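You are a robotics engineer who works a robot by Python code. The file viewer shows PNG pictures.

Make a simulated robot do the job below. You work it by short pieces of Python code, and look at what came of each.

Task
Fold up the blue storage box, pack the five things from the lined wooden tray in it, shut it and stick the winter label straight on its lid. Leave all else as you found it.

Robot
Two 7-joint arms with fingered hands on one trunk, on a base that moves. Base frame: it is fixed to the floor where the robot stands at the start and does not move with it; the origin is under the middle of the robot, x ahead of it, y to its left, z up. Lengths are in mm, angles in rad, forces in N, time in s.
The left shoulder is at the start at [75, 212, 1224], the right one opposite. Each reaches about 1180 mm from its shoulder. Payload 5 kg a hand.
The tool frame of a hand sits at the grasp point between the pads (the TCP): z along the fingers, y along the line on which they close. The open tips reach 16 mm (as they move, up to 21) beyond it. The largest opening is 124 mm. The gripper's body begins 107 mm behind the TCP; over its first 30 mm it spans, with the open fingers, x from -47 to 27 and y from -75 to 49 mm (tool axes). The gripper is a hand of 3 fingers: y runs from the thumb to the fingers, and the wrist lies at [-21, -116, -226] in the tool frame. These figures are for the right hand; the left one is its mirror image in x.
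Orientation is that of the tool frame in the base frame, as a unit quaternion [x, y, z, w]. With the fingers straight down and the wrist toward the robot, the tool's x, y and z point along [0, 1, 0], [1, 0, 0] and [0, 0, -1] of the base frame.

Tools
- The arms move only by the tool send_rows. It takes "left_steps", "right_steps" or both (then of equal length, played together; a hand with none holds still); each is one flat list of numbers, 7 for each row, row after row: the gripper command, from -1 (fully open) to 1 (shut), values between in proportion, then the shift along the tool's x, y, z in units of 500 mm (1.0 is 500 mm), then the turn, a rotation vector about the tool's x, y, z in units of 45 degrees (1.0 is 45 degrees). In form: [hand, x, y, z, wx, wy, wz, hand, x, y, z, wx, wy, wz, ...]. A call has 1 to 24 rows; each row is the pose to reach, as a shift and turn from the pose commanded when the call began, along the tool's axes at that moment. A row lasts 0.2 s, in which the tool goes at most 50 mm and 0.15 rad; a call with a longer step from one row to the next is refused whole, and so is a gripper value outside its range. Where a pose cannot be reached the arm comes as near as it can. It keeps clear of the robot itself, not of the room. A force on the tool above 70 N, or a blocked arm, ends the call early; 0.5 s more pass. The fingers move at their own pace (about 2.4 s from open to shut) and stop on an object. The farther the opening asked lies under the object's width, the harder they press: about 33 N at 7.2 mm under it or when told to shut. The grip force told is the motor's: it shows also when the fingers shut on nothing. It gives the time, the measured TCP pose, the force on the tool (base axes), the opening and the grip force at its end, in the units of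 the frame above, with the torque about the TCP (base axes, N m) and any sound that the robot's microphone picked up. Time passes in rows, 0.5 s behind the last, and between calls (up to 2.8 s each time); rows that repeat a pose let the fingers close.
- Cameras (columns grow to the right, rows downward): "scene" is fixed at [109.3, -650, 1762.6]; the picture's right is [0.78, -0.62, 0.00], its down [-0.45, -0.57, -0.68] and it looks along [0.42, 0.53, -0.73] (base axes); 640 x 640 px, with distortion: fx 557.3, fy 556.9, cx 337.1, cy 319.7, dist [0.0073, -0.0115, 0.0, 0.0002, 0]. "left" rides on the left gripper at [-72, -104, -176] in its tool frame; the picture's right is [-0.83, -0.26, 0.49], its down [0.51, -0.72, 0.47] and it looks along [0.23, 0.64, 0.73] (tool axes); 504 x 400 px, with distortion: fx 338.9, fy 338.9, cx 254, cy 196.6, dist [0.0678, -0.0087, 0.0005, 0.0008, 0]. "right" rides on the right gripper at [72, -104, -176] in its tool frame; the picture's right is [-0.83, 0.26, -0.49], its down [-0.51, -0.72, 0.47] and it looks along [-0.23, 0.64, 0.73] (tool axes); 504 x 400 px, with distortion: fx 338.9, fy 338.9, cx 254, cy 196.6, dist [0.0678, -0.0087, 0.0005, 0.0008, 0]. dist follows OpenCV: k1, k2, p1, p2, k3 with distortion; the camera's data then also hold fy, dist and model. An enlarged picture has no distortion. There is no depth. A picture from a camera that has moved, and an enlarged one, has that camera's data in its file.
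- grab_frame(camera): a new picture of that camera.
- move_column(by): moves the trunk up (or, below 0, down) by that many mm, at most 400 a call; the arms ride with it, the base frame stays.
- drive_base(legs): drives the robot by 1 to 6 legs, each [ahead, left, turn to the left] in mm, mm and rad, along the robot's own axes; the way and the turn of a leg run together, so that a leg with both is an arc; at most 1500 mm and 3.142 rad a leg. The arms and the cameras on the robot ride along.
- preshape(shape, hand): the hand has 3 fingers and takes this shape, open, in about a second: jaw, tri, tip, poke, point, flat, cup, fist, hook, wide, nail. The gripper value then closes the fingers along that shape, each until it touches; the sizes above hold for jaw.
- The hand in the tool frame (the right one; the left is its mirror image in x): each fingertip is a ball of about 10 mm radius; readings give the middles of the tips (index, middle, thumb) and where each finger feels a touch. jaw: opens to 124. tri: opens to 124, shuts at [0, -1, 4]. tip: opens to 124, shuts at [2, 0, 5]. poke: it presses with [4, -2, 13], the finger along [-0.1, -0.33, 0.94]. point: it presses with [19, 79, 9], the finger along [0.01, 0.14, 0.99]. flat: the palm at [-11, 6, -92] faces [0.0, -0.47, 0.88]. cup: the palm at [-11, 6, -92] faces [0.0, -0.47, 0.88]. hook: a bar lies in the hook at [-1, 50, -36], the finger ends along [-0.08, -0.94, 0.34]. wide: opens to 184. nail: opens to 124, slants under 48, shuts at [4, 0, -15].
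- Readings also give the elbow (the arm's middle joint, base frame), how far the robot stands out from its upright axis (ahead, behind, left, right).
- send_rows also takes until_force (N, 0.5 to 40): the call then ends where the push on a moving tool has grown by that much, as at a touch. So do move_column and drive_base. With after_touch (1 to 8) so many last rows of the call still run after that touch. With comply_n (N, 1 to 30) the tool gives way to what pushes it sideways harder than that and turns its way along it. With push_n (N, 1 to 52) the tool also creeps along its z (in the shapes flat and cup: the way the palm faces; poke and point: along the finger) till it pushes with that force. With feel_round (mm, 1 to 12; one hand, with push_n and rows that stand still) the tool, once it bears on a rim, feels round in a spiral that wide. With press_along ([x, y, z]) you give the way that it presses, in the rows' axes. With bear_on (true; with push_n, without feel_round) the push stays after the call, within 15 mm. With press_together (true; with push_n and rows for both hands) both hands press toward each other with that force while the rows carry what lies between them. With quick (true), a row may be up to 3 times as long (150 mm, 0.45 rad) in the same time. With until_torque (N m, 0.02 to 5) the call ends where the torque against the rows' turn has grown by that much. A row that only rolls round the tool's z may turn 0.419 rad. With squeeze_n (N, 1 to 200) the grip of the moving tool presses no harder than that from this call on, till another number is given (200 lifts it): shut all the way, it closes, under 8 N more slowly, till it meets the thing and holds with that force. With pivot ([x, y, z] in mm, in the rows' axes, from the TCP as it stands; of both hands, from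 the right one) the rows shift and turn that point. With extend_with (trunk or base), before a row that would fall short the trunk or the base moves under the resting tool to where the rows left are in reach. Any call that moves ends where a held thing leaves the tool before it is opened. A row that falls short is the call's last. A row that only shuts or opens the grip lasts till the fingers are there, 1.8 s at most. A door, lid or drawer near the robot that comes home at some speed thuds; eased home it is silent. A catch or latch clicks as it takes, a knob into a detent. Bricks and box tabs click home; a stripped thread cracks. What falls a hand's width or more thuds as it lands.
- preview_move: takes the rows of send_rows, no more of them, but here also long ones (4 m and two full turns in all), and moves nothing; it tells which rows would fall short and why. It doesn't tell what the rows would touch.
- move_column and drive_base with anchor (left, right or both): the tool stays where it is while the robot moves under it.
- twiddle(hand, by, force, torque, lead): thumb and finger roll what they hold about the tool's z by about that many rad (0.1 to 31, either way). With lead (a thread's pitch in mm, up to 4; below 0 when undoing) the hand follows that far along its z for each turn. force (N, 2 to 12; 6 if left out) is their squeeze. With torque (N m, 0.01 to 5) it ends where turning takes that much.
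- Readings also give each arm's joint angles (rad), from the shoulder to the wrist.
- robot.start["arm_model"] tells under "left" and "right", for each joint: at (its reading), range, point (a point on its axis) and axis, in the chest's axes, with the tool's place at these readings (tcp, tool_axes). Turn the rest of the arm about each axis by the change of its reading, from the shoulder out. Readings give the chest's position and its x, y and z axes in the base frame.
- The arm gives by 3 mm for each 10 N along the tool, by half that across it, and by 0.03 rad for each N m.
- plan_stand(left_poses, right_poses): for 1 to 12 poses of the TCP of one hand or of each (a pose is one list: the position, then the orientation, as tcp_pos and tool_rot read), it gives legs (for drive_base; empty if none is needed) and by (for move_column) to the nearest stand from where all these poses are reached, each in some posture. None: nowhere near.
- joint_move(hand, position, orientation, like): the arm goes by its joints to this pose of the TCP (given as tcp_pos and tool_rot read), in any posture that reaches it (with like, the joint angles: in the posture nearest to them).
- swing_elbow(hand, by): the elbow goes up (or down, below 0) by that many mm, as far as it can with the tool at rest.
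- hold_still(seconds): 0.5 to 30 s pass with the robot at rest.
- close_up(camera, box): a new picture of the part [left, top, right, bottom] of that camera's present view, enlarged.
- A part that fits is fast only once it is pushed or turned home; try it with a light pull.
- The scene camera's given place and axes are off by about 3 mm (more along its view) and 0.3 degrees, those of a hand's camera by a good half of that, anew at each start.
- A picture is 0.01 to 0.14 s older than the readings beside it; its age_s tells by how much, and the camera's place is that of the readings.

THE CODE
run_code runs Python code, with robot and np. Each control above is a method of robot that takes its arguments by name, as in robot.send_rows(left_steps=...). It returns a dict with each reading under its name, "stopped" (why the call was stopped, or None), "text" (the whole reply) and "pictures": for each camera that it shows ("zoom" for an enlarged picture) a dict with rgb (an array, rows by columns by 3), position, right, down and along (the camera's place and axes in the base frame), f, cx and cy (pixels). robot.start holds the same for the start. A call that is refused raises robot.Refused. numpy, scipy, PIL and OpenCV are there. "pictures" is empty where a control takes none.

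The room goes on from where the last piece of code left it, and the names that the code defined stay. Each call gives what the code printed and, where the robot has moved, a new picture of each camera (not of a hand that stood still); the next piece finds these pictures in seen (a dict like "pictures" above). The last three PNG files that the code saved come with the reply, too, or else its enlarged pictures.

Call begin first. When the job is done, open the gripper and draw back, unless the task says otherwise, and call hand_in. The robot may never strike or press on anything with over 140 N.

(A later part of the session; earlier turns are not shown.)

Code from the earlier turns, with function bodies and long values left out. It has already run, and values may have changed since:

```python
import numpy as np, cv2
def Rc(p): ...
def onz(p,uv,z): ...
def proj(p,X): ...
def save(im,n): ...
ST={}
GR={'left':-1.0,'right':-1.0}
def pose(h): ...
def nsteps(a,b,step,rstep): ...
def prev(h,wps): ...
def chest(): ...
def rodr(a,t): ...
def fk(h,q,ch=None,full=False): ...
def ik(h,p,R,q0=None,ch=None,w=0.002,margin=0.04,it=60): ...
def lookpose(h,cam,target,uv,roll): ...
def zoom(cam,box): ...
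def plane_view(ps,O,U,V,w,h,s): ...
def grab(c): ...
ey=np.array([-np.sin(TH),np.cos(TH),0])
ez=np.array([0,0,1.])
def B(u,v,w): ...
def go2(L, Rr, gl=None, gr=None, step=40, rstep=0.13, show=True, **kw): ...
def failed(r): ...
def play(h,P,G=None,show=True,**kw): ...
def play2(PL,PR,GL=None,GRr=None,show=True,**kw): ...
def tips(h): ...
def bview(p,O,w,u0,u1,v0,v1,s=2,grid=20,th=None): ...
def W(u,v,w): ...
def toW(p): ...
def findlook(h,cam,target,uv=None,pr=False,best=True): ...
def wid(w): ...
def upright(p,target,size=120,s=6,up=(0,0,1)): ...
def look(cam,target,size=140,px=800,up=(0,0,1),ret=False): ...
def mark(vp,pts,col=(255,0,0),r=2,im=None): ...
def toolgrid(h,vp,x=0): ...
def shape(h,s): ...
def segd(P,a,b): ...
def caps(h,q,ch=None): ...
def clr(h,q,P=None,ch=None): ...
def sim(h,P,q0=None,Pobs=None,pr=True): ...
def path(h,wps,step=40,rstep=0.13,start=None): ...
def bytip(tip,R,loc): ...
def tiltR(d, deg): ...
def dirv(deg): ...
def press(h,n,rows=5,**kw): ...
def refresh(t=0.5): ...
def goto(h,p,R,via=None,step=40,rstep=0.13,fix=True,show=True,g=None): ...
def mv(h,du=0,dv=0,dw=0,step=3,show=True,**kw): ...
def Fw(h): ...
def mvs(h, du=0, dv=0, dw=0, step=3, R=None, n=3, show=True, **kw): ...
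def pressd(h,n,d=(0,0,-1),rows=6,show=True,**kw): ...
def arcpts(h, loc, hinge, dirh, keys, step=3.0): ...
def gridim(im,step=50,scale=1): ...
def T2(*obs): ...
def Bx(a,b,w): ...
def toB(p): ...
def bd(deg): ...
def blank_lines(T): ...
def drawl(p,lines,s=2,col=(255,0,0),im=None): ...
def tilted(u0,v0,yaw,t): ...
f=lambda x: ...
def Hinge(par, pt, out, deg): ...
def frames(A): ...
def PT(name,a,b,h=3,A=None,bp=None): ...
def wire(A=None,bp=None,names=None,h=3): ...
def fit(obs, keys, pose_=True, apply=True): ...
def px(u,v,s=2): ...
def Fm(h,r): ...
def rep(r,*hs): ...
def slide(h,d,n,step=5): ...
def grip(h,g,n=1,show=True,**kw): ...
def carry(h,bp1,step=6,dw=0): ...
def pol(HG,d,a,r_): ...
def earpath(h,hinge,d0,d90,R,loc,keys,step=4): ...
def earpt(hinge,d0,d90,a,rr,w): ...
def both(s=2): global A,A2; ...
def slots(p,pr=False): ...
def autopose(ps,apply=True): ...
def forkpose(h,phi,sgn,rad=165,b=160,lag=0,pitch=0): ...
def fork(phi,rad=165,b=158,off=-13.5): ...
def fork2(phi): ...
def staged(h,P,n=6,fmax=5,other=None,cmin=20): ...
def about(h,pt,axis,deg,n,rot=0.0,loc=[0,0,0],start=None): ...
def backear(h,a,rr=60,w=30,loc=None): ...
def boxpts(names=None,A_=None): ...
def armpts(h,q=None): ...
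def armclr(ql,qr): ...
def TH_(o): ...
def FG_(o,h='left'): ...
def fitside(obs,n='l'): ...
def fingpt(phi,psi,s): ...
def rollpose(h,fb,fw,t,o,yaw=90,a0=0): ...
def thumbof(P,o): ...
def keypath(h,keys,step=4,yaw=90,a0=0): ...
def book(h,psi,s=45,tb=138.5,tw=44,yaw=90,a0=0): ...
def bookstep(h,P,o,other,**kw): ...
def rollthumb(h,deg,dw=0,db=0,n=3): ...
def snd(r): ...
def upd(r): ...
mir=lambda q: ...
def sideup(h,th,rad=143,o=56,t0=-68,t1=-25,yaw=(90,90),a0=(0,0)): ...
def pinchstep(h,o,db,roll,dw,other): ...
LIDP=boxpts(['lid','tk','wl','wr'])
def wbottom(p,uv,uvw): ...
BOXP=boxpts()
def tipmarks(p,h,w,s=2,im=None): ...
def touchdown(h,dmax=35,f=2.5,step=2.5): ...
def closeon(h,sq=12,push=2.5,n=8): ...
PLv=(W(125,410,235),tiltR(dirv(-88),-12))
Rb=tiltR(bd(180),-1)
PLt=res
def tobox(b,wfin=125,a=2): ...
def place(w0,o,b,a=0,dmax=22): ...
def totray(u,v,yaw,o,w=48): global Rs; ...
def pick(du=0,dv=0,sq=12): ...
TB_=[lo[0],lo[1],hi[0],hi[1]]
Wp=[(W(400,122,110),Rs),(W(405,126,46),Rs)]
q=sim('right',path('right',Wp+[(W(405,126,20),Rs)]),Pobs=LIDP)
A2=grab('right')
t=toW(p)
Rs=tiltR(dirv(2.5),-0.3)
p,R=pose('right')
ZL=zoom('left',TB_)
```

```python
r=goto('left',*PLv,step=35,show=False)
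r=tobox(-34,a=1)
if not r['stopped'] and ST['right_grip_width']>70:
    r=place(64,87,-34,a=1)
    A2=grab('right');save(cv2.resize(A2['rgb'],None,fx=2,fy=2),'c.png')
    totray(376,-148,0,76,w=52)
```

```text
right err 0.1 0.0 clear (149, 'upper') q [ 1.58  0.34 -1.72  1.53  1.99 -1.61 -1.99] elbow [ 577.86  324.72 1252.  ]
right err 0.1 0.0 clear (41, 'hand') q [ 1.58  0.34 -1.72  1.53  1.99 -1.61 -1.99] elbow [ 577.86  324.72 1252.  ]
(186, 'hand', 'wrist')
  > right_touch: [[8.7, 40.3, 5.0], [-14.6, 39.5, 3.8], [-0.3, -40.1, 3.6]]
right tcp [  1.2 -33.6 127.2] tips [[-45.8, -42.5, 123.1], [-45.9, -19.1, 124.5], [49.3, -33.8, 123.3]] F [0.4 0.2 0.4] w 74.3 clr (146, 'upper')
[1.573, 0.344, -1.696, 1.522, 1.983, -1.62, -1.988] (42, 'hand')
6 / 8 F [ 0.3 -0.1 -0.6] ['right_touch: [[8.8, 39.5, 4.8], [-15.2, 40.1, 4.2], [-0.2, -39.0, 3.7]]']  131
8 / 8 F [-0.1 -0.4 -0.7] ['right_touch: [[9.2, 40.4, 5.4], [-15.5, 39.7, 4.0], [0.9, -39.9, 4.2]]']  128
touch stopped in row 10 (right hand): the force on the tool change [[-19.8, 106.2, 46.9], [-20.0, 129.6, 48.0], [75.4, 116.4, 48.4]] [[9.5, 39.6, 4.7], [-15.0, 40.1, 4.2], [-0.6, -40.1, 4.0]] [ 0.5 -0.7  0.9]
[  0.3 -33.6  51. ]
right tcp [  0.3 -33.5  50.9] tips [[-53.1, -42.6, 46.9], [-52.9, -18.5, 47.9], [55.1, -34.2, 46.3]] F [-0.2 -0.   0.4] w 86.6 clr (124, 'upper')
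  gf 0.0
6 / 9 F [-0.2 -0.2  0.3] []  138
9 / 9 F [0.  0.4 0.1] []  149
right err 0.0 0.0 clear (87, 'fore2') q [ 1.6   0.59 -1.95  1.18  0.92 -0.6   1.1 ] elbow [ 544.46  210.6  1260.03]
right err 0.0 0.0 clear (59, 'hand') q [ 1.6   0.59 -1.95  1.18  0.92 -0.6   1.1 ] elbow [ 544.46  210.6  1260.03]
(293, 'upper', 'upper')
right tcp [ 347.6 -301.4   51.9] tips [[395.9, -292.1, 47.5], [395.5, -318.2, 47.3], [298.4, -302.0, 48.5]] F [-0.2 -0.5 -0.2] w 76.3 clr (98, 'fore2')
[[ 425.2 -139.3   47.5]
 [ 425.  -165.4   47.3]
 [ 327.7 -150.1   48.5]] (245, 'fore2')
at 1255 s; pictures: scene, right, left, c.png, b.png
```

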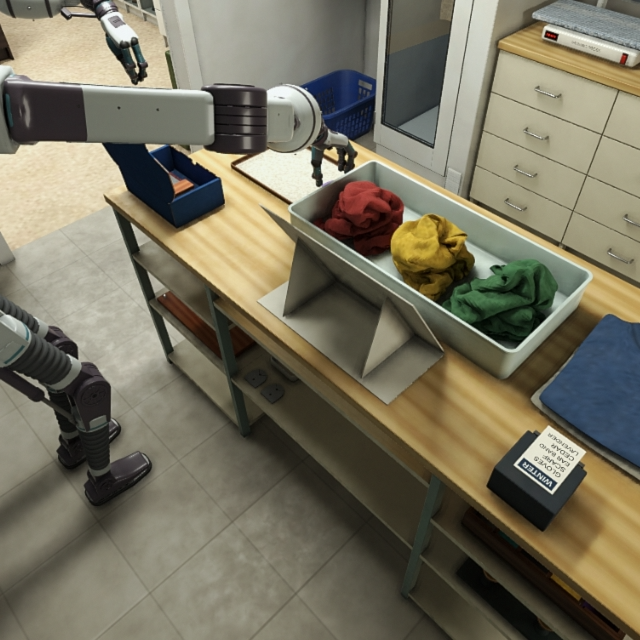

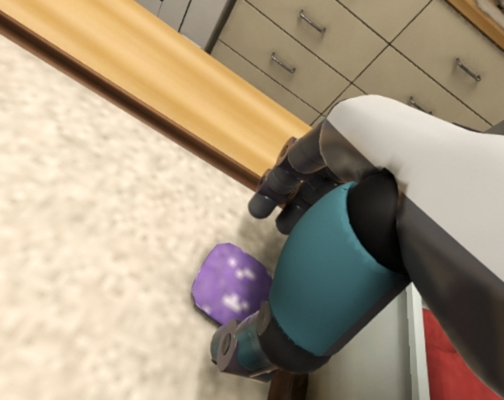

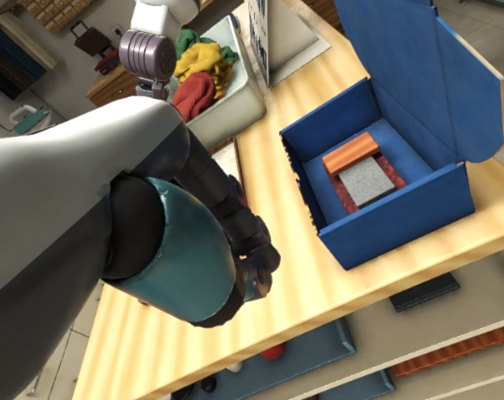

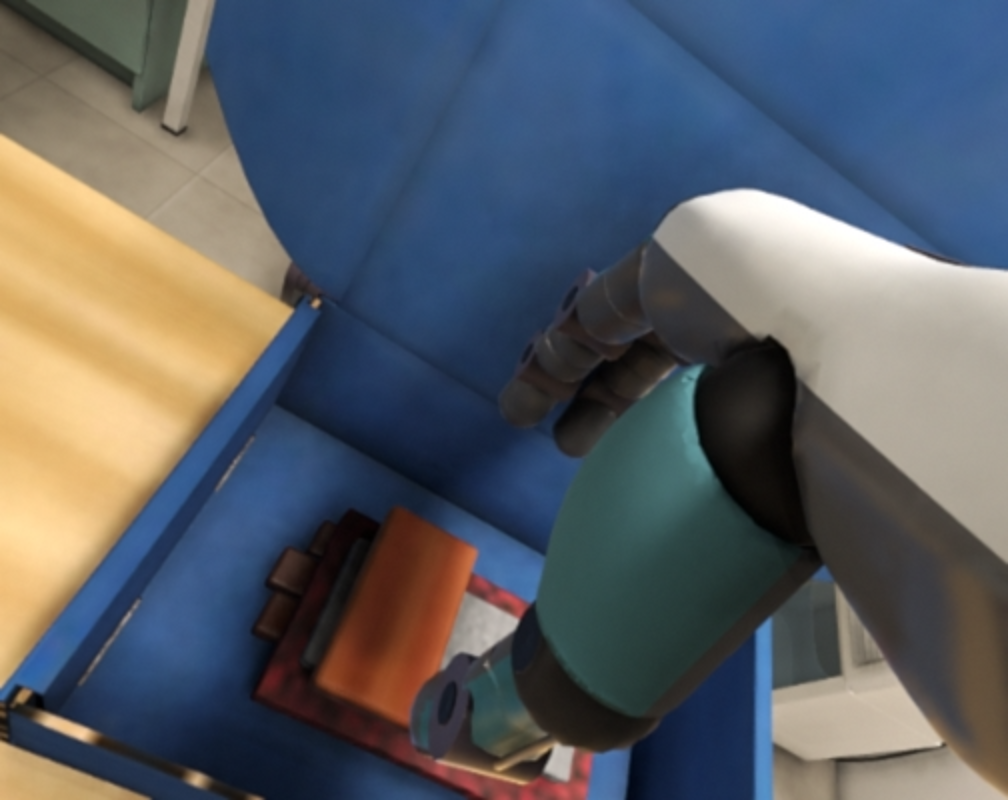

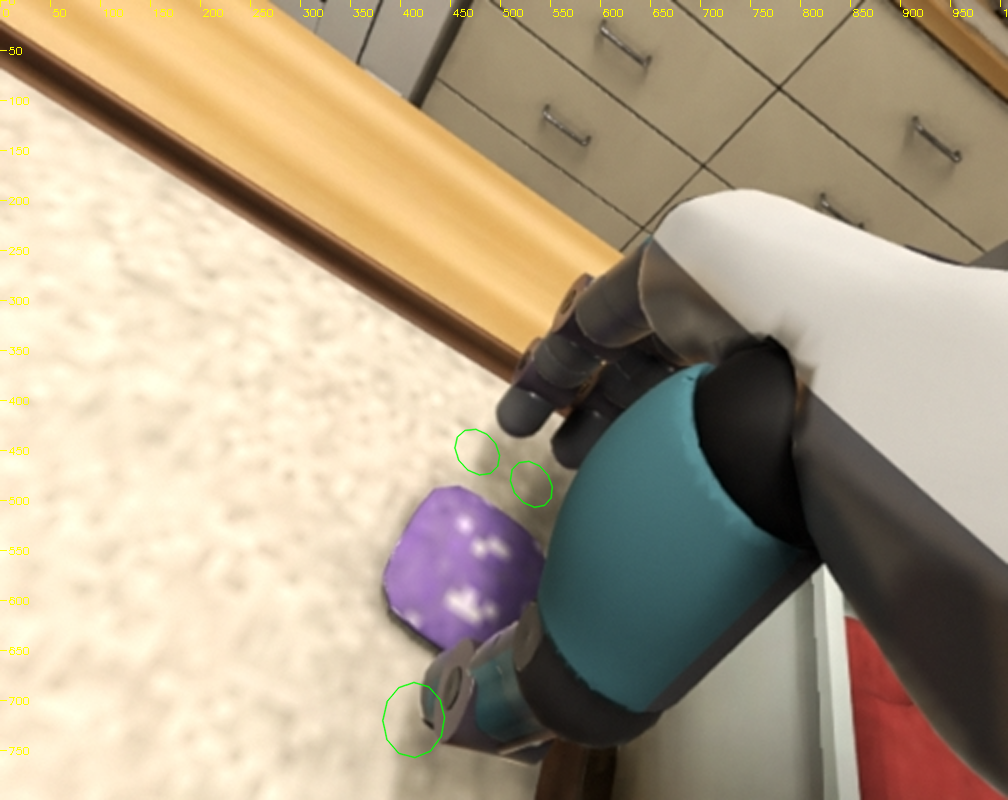

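```python
print([toW(onz(A2,px(*uv),813)).round(1) for uv in ((455,486),(386,575),(395,615),(440,650),(540,550))])
ok=pick(0,0,sq=9)
A2=grab('right');save(cv2.resize(A2['rgb'],None,fx=2,fy=2),'c.png')
```

```text
[array([ 408. , -136.9,   13. ]), array([ 364.4, -125.6,   13. ]), array([ 353.9, -133.6,   13. ]), array([ 350.3, -152.2,   13. ]), array([ 401.8, -178.2,   13. ])]
touch stopped in row 9 (right hand): the force on the tool changed [[427.2, -137.8, 16.8], [426.9, -163.9, 16.8], [329.7, -148.3, 17.8]] [None, None, [5.6, -55.5, 15.6]] [0.4 1.1 0.8]
closed w 47.1 gf 5.7 [[409.5, -138.9, 18.2], [409.8, -162.4, 18.0], [341.6, -147.6, 18.6]] [[7.1, 26.9, 12.7], [-14.9, 25.0, 12.2], [-1.0, -30.6, 9.9]] [-0.1 -0.1  2.3]
4 / 7 F [-0.7 -0.   0.2] []  86
halt stopped in row 4 (right hand): the held thing left the tool; the commanded pose is now the measured one
27.9 0.0
at 1264 s; pictures: scene, right, c.png
```

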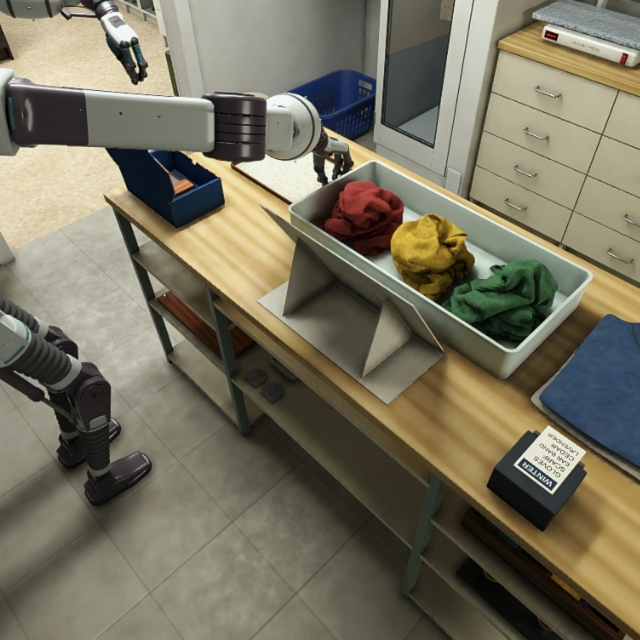

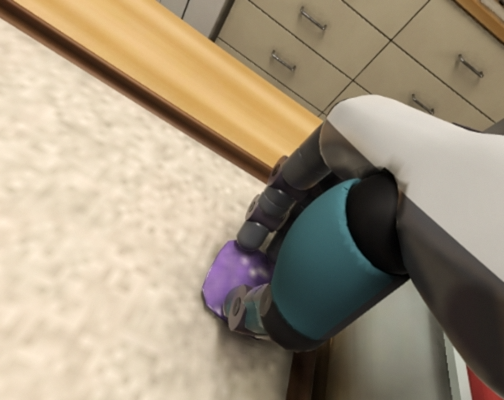

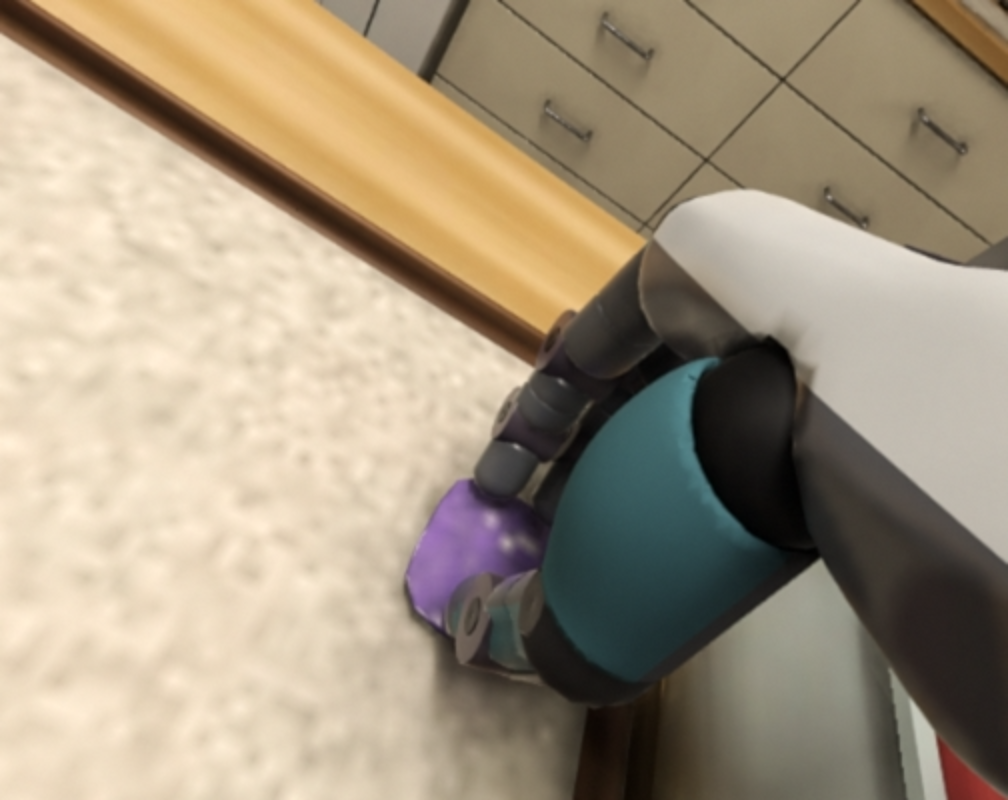

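```python
r=grip('right',wid(70),n=2,show=False)
r=mvs('right',dw=45,dv=8,step=10,n=1,show=False)
r=shape('right','nail')
NAIL={}
for o in (124,80,70,60,52,44,36):
    r=grip('right',wid(o),n=3,show=False);p,R=pose('right');NAIL[o]=(tips('right')-p)@R;print(o,ST['right_grip_width'],NAIL[o].round(1).tolist())
r=grip('right',wid(70),n=3)
res=findlook('left',W(290,260,130),W(378,-150,15));q2=sim('left',path('left',[res]),Pobs=BOXP);print(toW(res[0]),armclr(q2,ST['right_joint angles']))
refresh();A2=grab('right');save(gridim(tipmarks(A2,'right',12)),'b.png')
```

```text
124 111.3 [[0.4, 69.8, 3.1], [-11.9, -5.4, -57.2], [0.0, -72.5, 2.0]]
80 80.9 [[-0.0, 49.4, 4.7], [-12.9, -3.5, -56.5], [0.4, -51.2, 4.5]]
70 70.6 [[0.5, 45.4, 3.0], [-12.8, -3.9, -56.4], [0.2, -46.7, 2.1]]
60 60.1 [[1.6, 39.3, -4.4], [-12.8, -3.9, -56.4], [1.0, -41.3, -5.6]]
52 52.4 [[1.9, 35.9, -10.3], [-13.5, -4.2, -56.8], [3.1, -36.5, -13.1]]
44 44.2 [[3.0, 31.8, -15.3], [-12.3, -5.2, -56.1], [2.7, -33.4, -15.8]]
36 36.0 [[4.0, 28.3, -14.2], [-13.2, -5.1, -56.6], [3.4, -29.0, -16.9]]
right tcp [ 348.3 -293.8   74.7] tips [[392.8, -293.9, 72.6], [341.8, -307.0, 131.1], [302.9, -292.1, 71.9]] F [ 0.   0.1 -0.1] w 70.4 clr (108, 'fore2')
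  gf 0.1
left err 0.2 0.0 clear (27, 'upper') q [ 1.31  0.15 -1.05  0.3   2.55 -1.17 -2.24] elbow [ 486.46  906.19 1150.56]
[413.74  83.89 104.5 ] (184, 'hand', 'cam')
at 1279 s; pictures: scene, right, b.png
```

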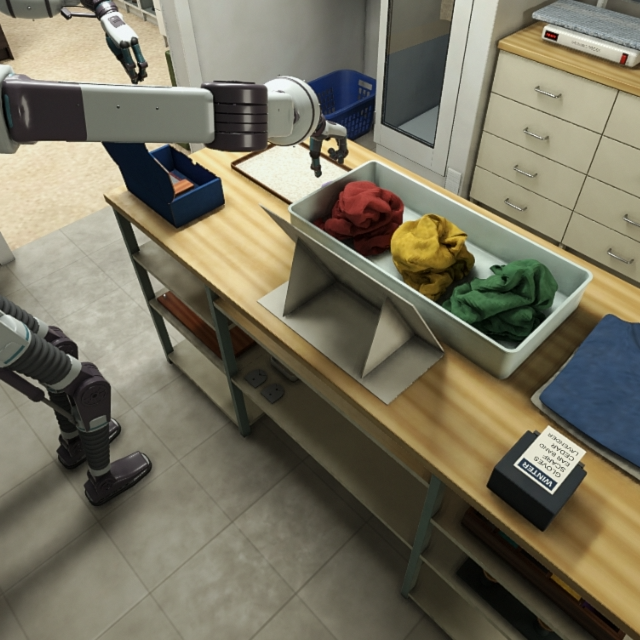

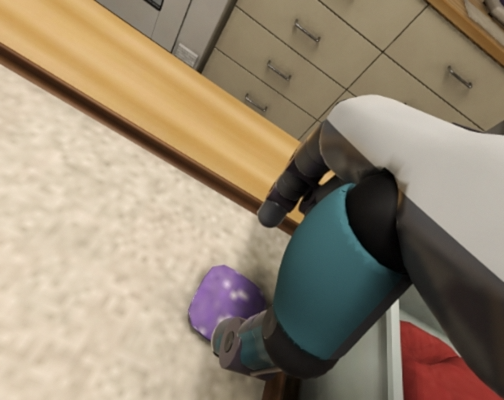

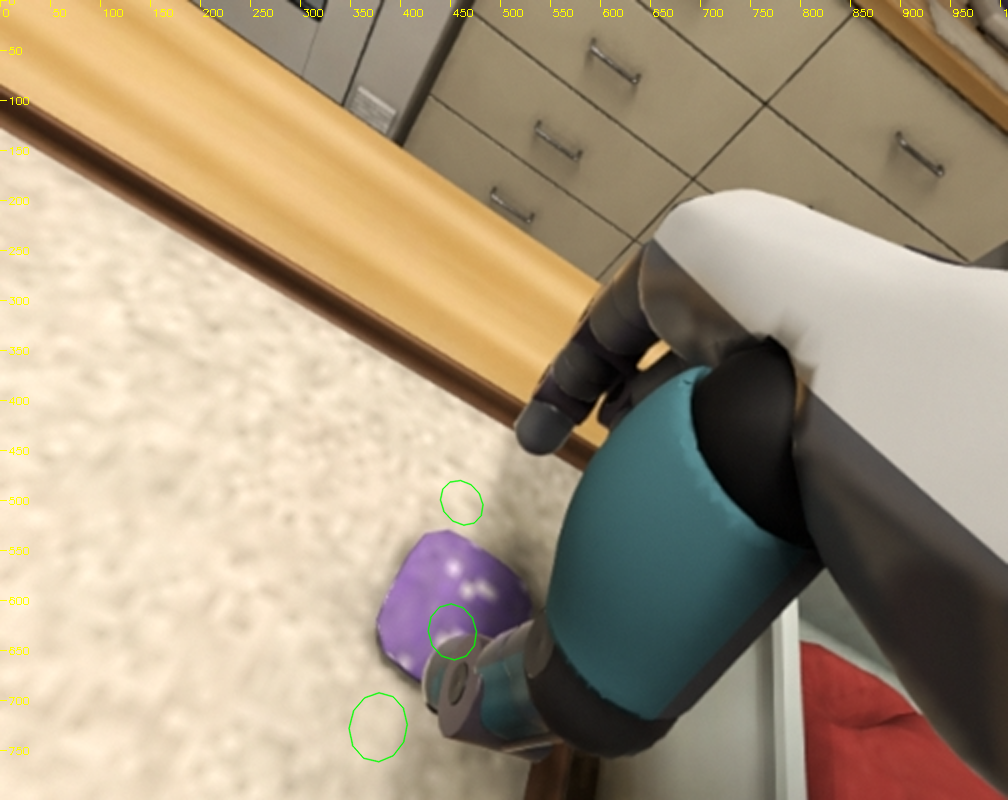

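```python
E=np.array([toW(onz(A2,px(*uv),812)) for uv in ((447,531),(425,537),(381,605),(378,640),(388,660),(415,678),(485,548),(525,585),(532,610))]);print(E.round(1))
r=goto('left',*PLt,step=35,show=False)
r=grip('right',wid(66),n=3,show=False)
Rn=tiltR(dirv(0),0)
r=goto('right',W(378,-155,36),Rn,step=8);print(toW(tips('right')).round(1))
refresh();A2=grab('right');save(gridim(tipmarks(A2,'right',12)),'b.png');A=grab('left')
c=proj(A,[W(320,-110,0),W(440,-110,0),W(440,-190,50),W(320,-190,50)]);lo=np.maximum(c.min(0)-3,0);hi=np.minimum(c.max(0)+3,[504,400]);TB_=[lo[0],lo[1],hi[0],hi[1]]
ZL=zoom('left',TB_);save(gridim(tipmarks(ZL,'right',12)),'zl.png')
```

```text
[[ 406.7 -139.4   12. ]
 [ 399.8 -131.7   12. ]
 [ 368.  -125.5   12. ]
 [ 356.5 -129.3   12. ]
 [ 351.9 -135.2   12. ]
 [ 350.4 -146.7   12. ]
 [ 408.1 -157.3   12. ]
 [ 401.9 -179.    12. ]
 [ 393.5 -184.7   12. ]]
right tcp [ 348.1 -307.8   35.5] tips [[390.9, -307.8, 35.6], [344.8, -320.6, 92.3], [303.4, -308.0, 36.6]] F [-0.2 -0.2 -0.1] w 65.5 clr (90, 'fore2')
[[ 420.3 -155.    35.6]
 [ 374.3 -168.3   92.3]
 [ 332.8 -156.    36.6]]
at 1287 s; pictures: scene, right, left, b.png, zl.png
```

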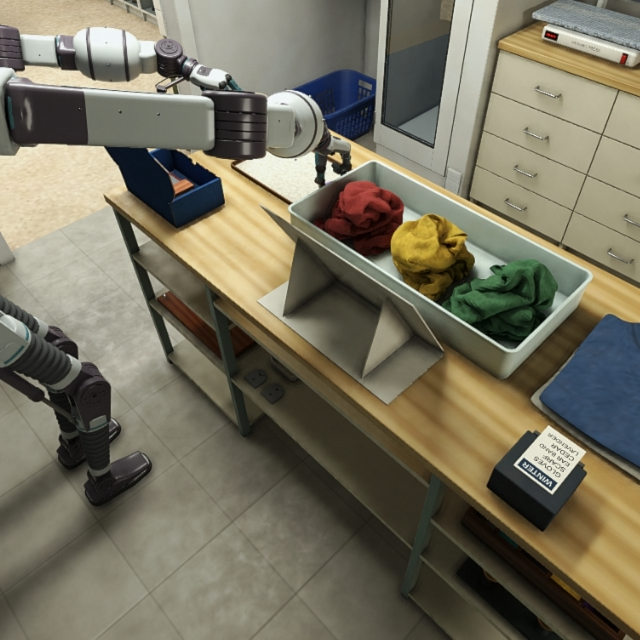

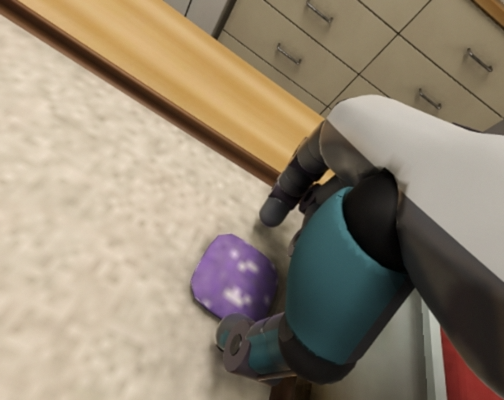

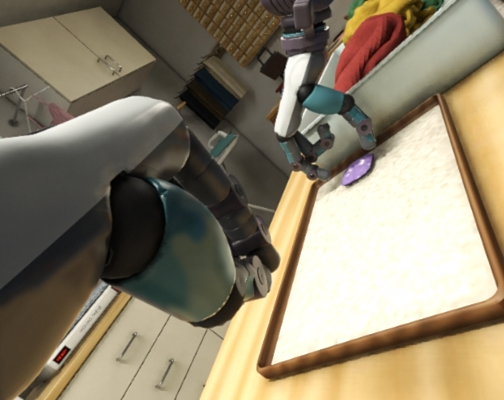

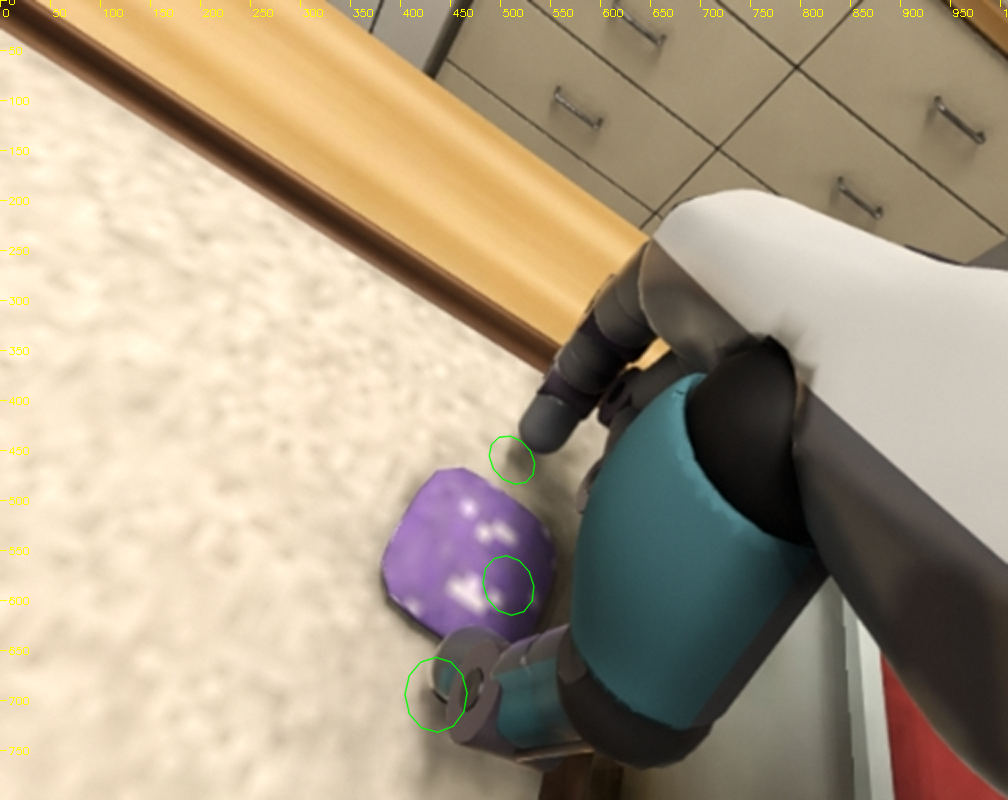

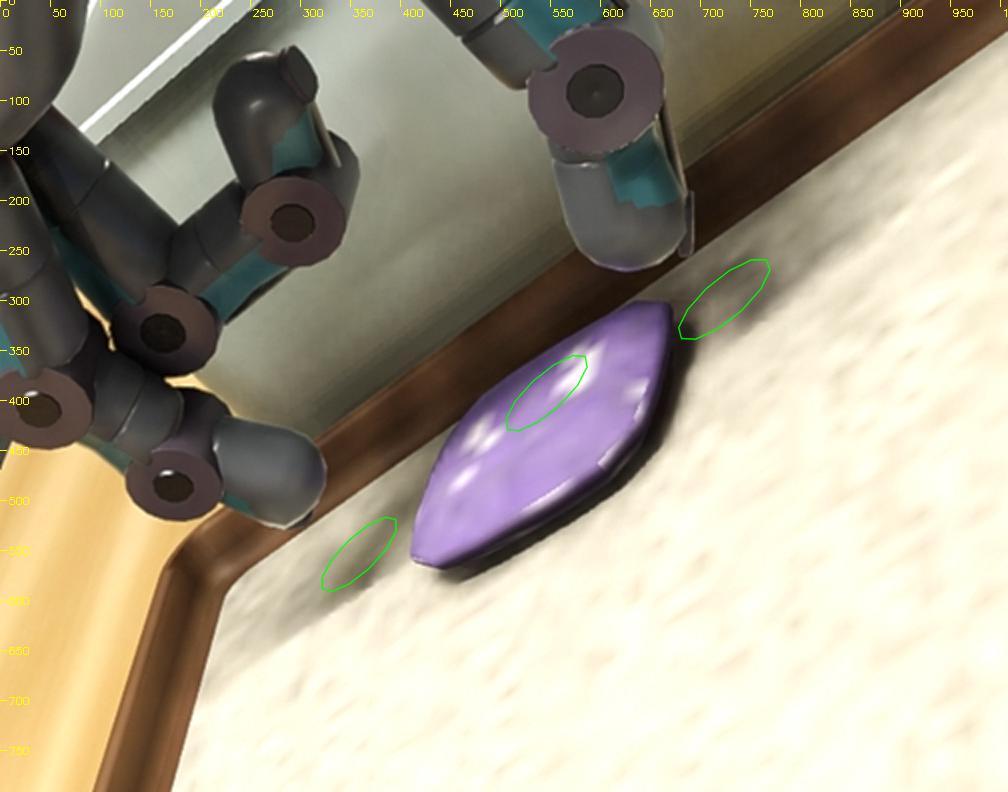

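```python
r=goto('right',W(379.5,-155,24),Rn,step=4,show=False)
r=touchdown('right',12,f=2.0,step=1.2)
def nailstep(o,n=3.0,sq=5):
    r=grip('right',wid(o),n=2,show=False,squeeze_n=sq)
    r=pressd('right',n,rows=6,show=False)
    print(o,'w',ST['right_grip_width'],'gf',ST['right_grip_force'],toW(tips('right'))[[0,2]].round(1).tolist(),r.get('right_touch'),Fm('right',r).round(1));return r
for o in (62,58,54): r=nailstep(o)
ZL=zoom('left',TB_);save(cv2.resize(ZL['rgb'],None,fx=2,fy=2),'zl.png')
```

```text
touch stopped in row 7 (right hand): the force on the tool changed [[421.2, -154.5, 16.9], [375.2, -167.5, 73.7], [335.2, -154.3, 18.1]] [None, None, [-6.6, -45.1, 12.1]] [ 0.3 -0.   1.4]
62 w 61.9 gf 0.1 [[420.6, -154.2, 16.1], [338.3, -153.4, 17.7]] [[5.4, 41.2, 8.6], None, [-3.1, -41.7, 8.5]] [ 0.  -0.3  2. ]
58 w 57.7 gf 0.6 [[416.9, -151.9, 16.5], [341.2, -152.6, 17.5]] [[5.8, 35.2, 5.3], None, [-4.2, -36.2, 4.6]] [-0.   0.   1.8]
54 w 53.6 gf 1.3 [[414.8, -152.0, 16.8], [342.6, -151.7, 18.1]] [None, None, [1.1, -29.3, -4.2]] [ 0.1 -0.1  1.8]
at 1298 s; pictures: scene, right, zl.png
```

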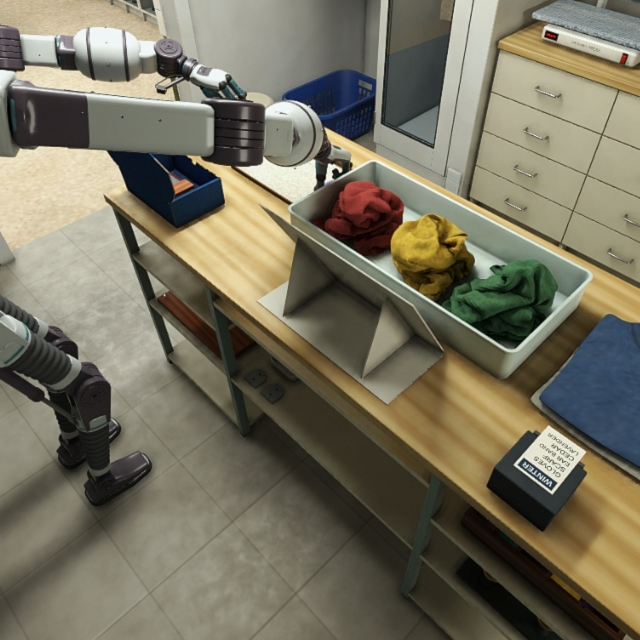

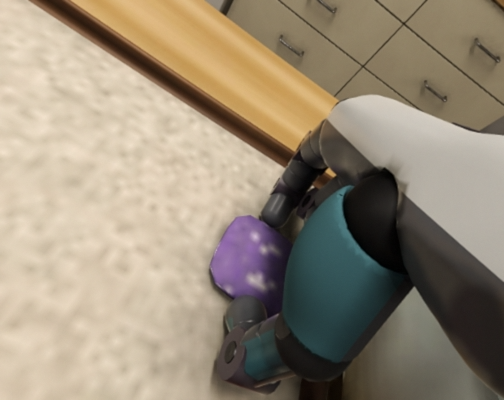

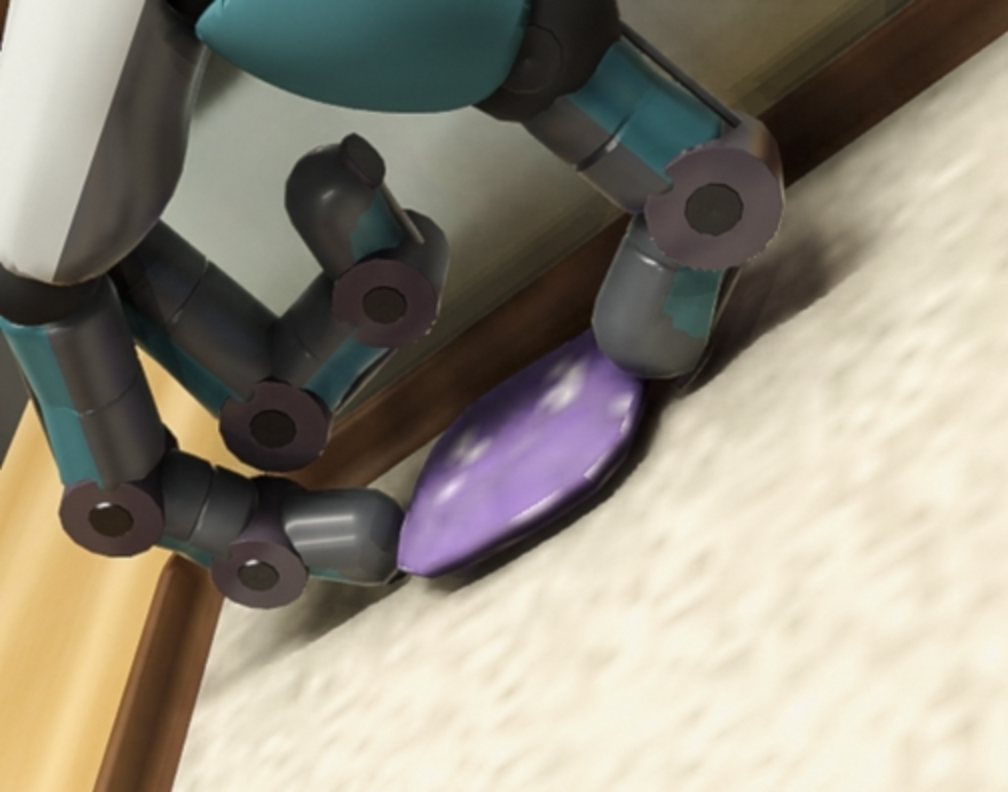

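```python
import inspect
r=nailstep(50);r=nailstep(46)
z=zoom('left',[int(x) for x in TB_])
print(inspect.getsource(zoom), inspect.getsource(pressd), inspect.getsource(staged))
```

```text
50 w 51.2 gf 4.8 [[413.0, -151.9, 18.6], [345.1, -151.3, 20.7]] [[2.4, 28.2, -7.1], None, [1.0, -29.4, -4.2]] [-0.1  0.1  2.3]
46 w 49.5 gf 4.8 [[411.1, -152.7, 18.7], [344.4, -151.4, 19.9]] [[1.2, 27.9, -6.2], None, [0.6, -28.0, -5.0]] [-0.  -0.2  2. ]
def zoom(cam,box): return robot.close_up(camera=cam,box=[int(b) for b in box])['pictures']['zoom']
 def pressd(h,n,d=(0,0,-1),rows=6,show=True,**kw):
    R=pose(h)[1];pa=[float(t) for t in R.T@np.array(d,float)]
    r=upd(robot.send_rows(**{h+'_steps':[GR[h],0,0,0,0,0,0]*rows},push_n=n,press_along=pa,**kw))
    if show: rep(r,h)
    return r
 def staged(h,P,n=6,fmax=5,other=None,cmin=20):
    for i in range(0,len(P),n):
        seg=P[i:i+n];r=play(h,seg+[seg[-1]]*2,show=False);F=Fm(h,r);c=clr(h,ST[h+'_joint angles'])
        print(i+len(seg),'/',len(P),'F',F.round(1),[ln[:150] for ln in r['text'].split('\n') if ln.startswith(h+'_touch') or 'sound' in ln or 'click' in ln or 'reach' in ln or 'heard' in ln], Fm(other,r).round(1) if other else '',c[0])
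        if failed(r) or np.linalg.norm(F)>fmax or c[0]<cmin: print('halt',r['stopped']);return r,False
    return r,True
at 1303 s; pictures: scene, right, 1214_zoom.png
```

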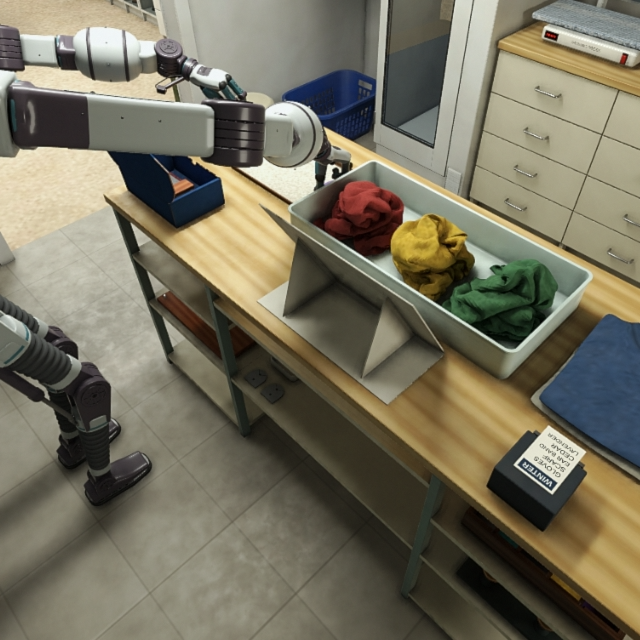

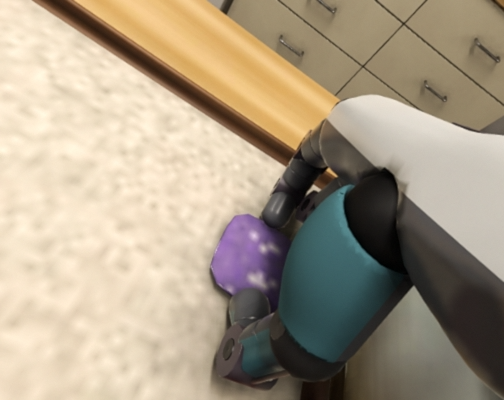

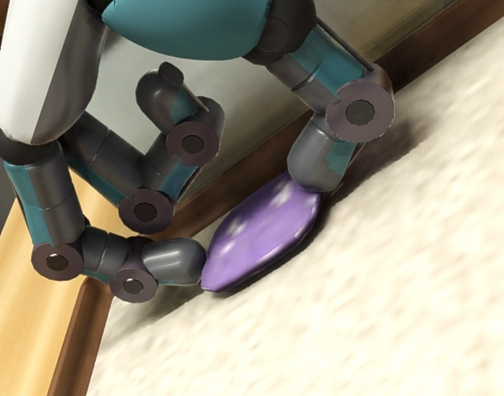

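```python
z=zoom('left',[335,150,375,190])
z2=zoom('right',[195,170,325,340])
```

```text
at 1303 s; pictures: 1216_zoom.png, 1217_zoom.png
```

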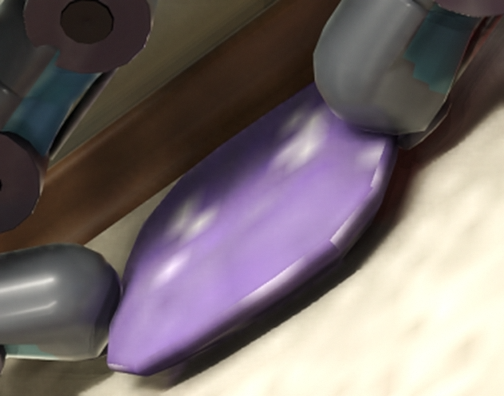

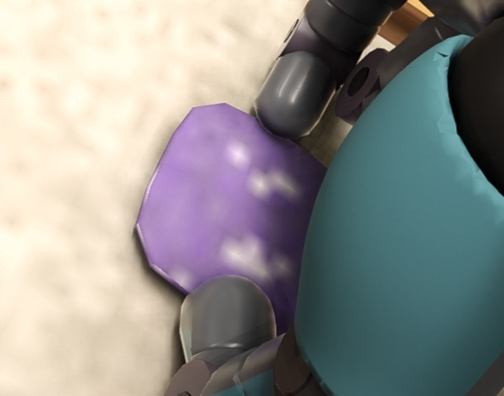

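```python
r=closeon('right',sq=5,push=3,n=6)
r=mvs('right',dw=16,step=4)
print(ST['right_grip_width'],ST['right_grip_force'],toW(tips('right')).round(1).tolist(),r.get('right_touch'))
z=zoom('left',[int(x) for x in TB_])
```

```text
closed w 43.0 gf 4.9 [[412.5, -152.5, 17.8], [378.8, -168.3, 72.4], [347.3, -152.2, 20.3]] [[1.2, 28.5, -5.8], None, [0.8, -28.1, -7.0]] [-0.2 -0.2  2.8]
  > right_touch: [[-0.1, 26.8, -6.0], -, [3.5, -28.0, -5.7]]
right tcp [ 350.6 -308.4   17.8] tips [[382.4, -306.2, 31.4], [348.4, -321.4, 86.1], [317.4, -304.4, 33.6]] F [ 0.2  0.1 -0.1] w 42.7 clr (82, 'fore1')
42.7 4.9 [[411.7, -153.4, 31.4], [377.9, -169.0, 86.1], [346.7, -152.3, 33.6]] [[-0.1, 26.8, -6.0], None, [3.5, -28.0, -5.7]]
at 1307 s; pictures: scene, right, 1220_zoom.png
```

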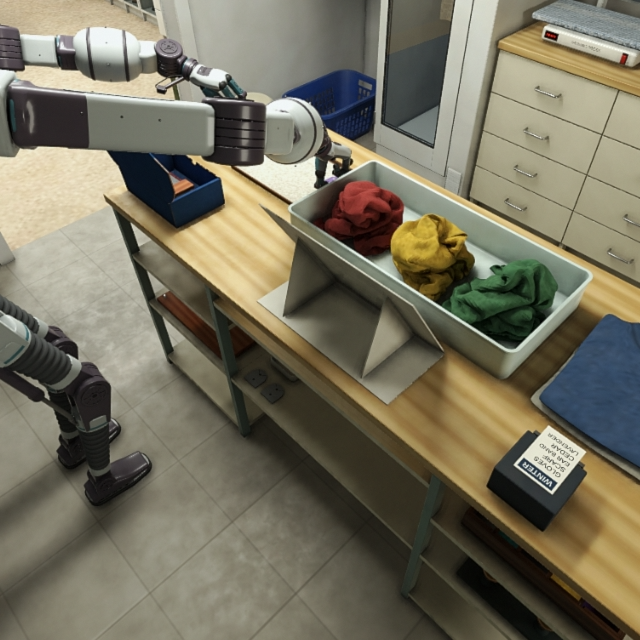

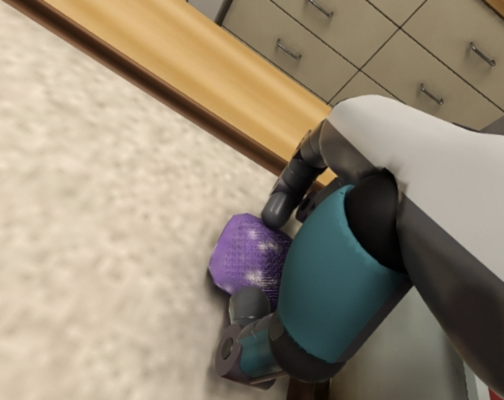

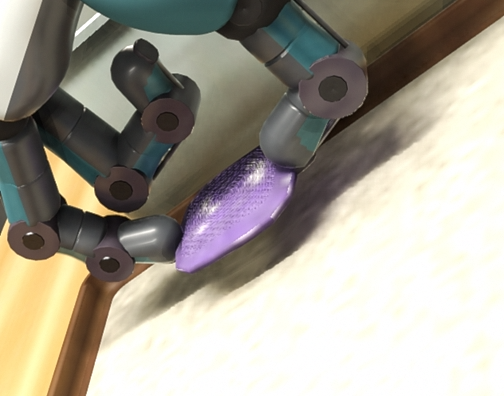

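```python
P=path('left',[PLv]);q=sim('left',P);sim('left',P,Pobs=LIDP)
r=goto('left',*PLv)
print(ST['right_grip_width'],ST['right_grip_force'],toW(tips('right')).round(1).tolist(),r.get('right_touch'))
z2=zoom('right',[195,170,325,340])
```

```text
left err 0.0 0.0 clear (625, 'hand') q [ 1.47  1.16 -1.39  1.58  2.27 -1.15 -1.35] elbow [ 225.82 1261.45 1288.33]
left err 0.0 0.0 clear (162, 'fore2') q [ 1.47  1.16 -1.39  1.58  2.27 -1.15 -1.35] elbow [ 225.82 1261.45 1288.33]
  > right_touch: [[0.6, 27.2, -6.6], -, [3.6, -27.5, -5.7]]
left tcp [100.4 260.9 235.7] tips [[92.2, 255.9, 232.7], [115.5, 258.1, 232.6], [102.5, 265.9, 232.7]] F [-0.   0.3  0. ] w 0.2 clr (756, 'hand')
42.7 5.6 [[411.6, -153.1, 31.5], [378.0, -168.7, 86.3], [346.6, -152.0, 33.9]] [[0.6, 27.2, -6.6], None, [3.6, -27.5, -5.7]]
at 1310 s; pictures: scene, left, 1224_zoom.png
```

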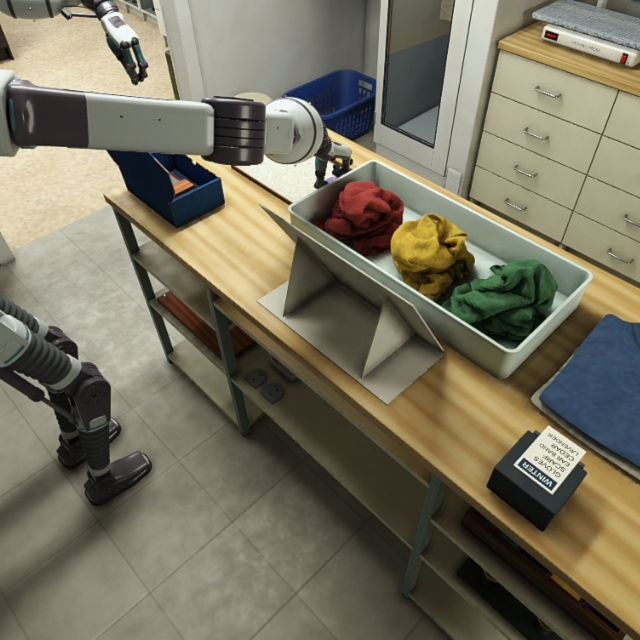

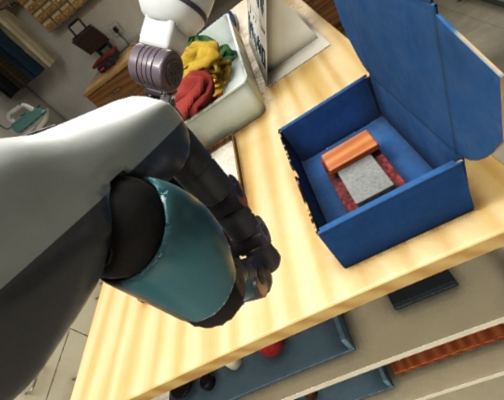

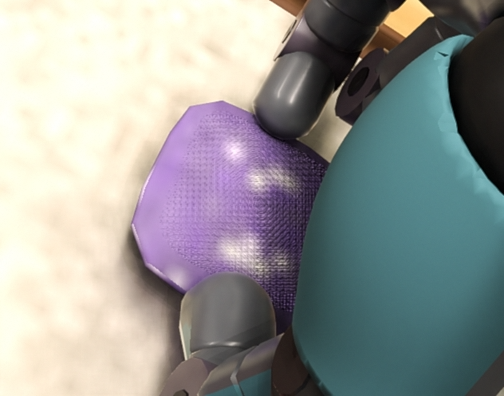

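```python
r=tobox(24,wfin=115,a=1)
print(ST['right_grip_width'],ST['right_grip_force'],toB(tips('right')).round(1).tolist(),r.get('right_touch'))
z=zoom('left',[270,80,450,250])
```

```text
right err 0.0 0.0 clear (98, 'fore2') q [ 1.55  0.22 -1.7   1.42  1.98 -1.6  -1.97] elbow [ 577.59  379.38 1239.17]
right err 0.0 0.0 clear (40, 'hand') q [ 1.55  0.22 -1.7   1.42  1.98 -1.6  -1.97] elbow [ 577.59  379.38 1239.17]
(128, 'hand', 'wrist')
  > right_touch: [[0.2, 26.9, -5.9], -, [3.9, -27.9, -5.7]]
right tcp [  1.3  24.8 115. ] tips [[-30.1, 22.0, 129.2], [4.5, 37.9, 183.2], [34.9, 21.5, 130.2]] F [0.1 0.2 0. ] w 42.7 clr (170, 'upper')
[1.552, 0.222, -1.696, 1.422, 1.979, -1.613, -1.967] (41, 'hand')
42.7 5.3 [[-30.1, 22.0, 129.2], [4.5, 37.9, 183.2], [34.9, 21.5, 130.2]] [[0.2, 26.9, -5.9], None, [3.9, -27.9, -5.7]]
at 1319 s; pictures: scene, right, 1229_zoom.png
```

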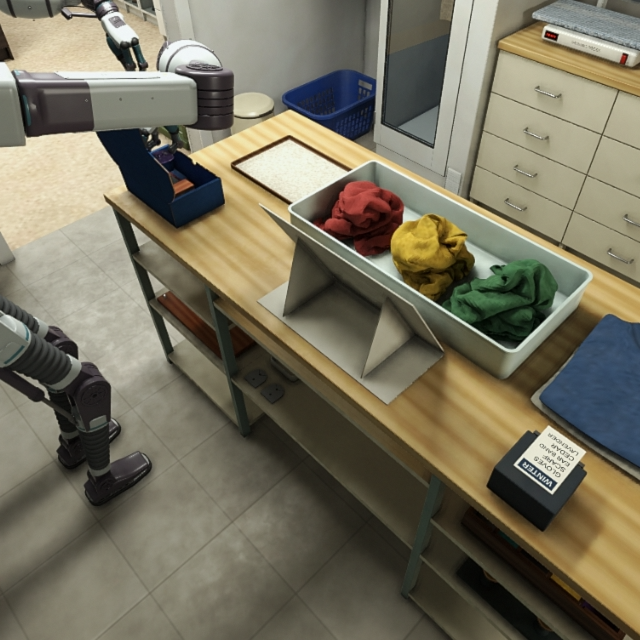

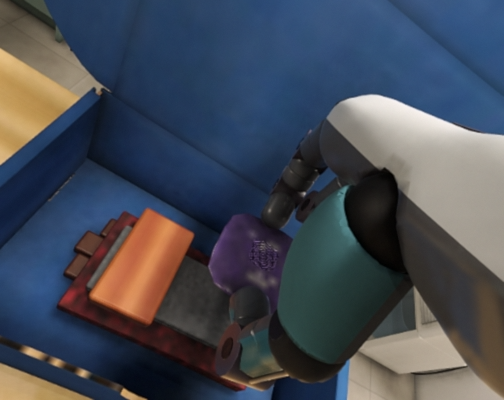

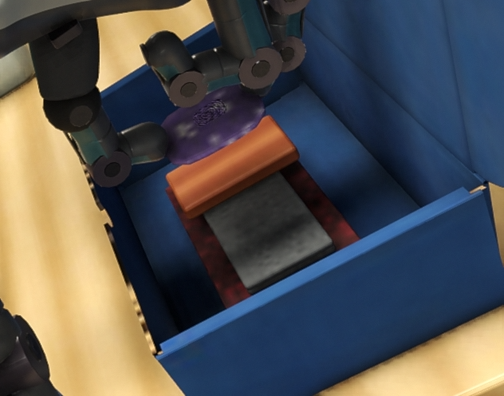

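```python
P=path('right',[(Bx(0,24,46),Rb)],step=8)
r,ok=staged('right',P,n=5,fmax=3)
if ok:
    r=touchdown('right',18,f=1.5,step=1.5);print(toB(pose('right')[0]).round(1))
z=zoom('left',[290,100,430,230])
```

```text
5 / 9 F [-0.1  0.1 -0.3] ['right_touch: [[-0.2, 26.7, -5.8], -, [3.8, -28.2, -6.2]]']  159
9 / 9 F [ 0.3  0.2 -0.3] ['right_touch: [[0.0, 26.6, -6.0], -, [4.0, -28.4, -5.9]]']  153
touch stopped in row 9 (right hand): the force on the tool changed [[-5.2, 169.4, 51.2], [30.1, 186.7, 104.2], [60.2, 170.8, 50.9]] [[0.3, 28.0, -5.6], None, [4.3, -27.6, -5.7]] [ 0.6 -0.4  0.7]
[ 0.2 24.7 36. ]
at 1324 s; pictures: scene, right, 1234_zoom.png
```

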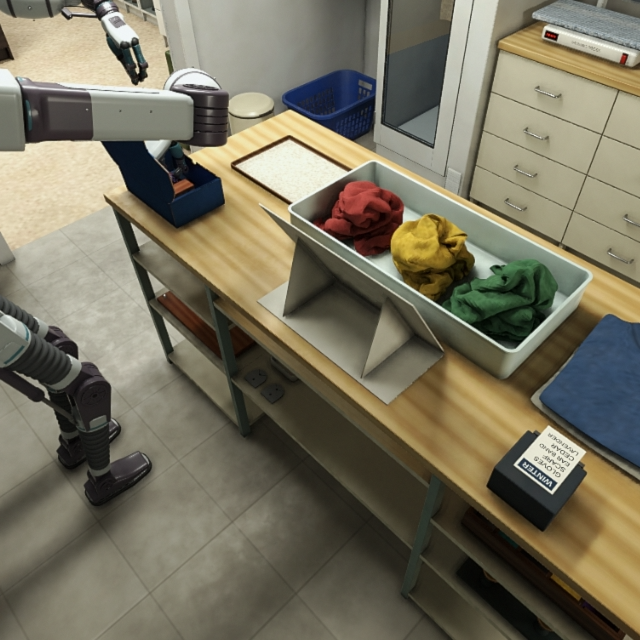

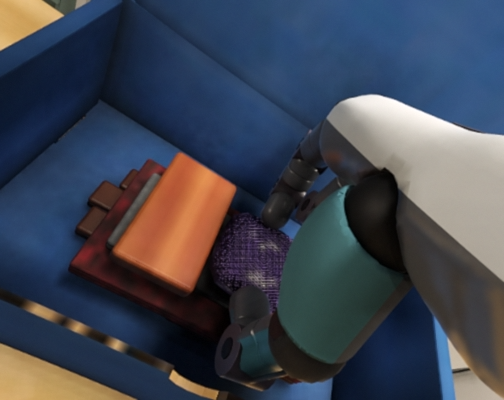

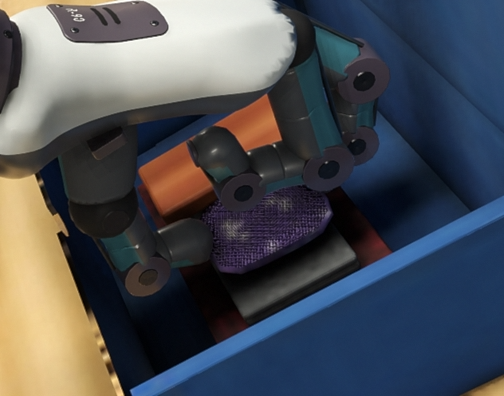

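```python
R=pose('right')[1]
rows=[]
for o,dz in [(52,0),(54,1),(56,2.5),(58,4),(61,5.5),(64,7),(66,8),(66,8),(66,8)]:
    d=R.T@(ez*dz)/500
    rows+=[wid(o),*d,0,0,0]
GR['right']=wid(66)
r=upd(robot.send_rows(right_steps=[float(x) for x in rows]));rep(r,'right')
z=zoom('left',[290,100,430,230])
```

```text
right tcp [-1.1 24.7 42.9] tips [[-44.0, 24.8, 44.3], [4.8, 38.1, 99.6], [41.9, 24.3, 42.7]] F [0.3 0.2 0.4] w 65.6 clr (154, 'upper')
at 1327 s; pictures: scene, right, 1237_zoom.png
```

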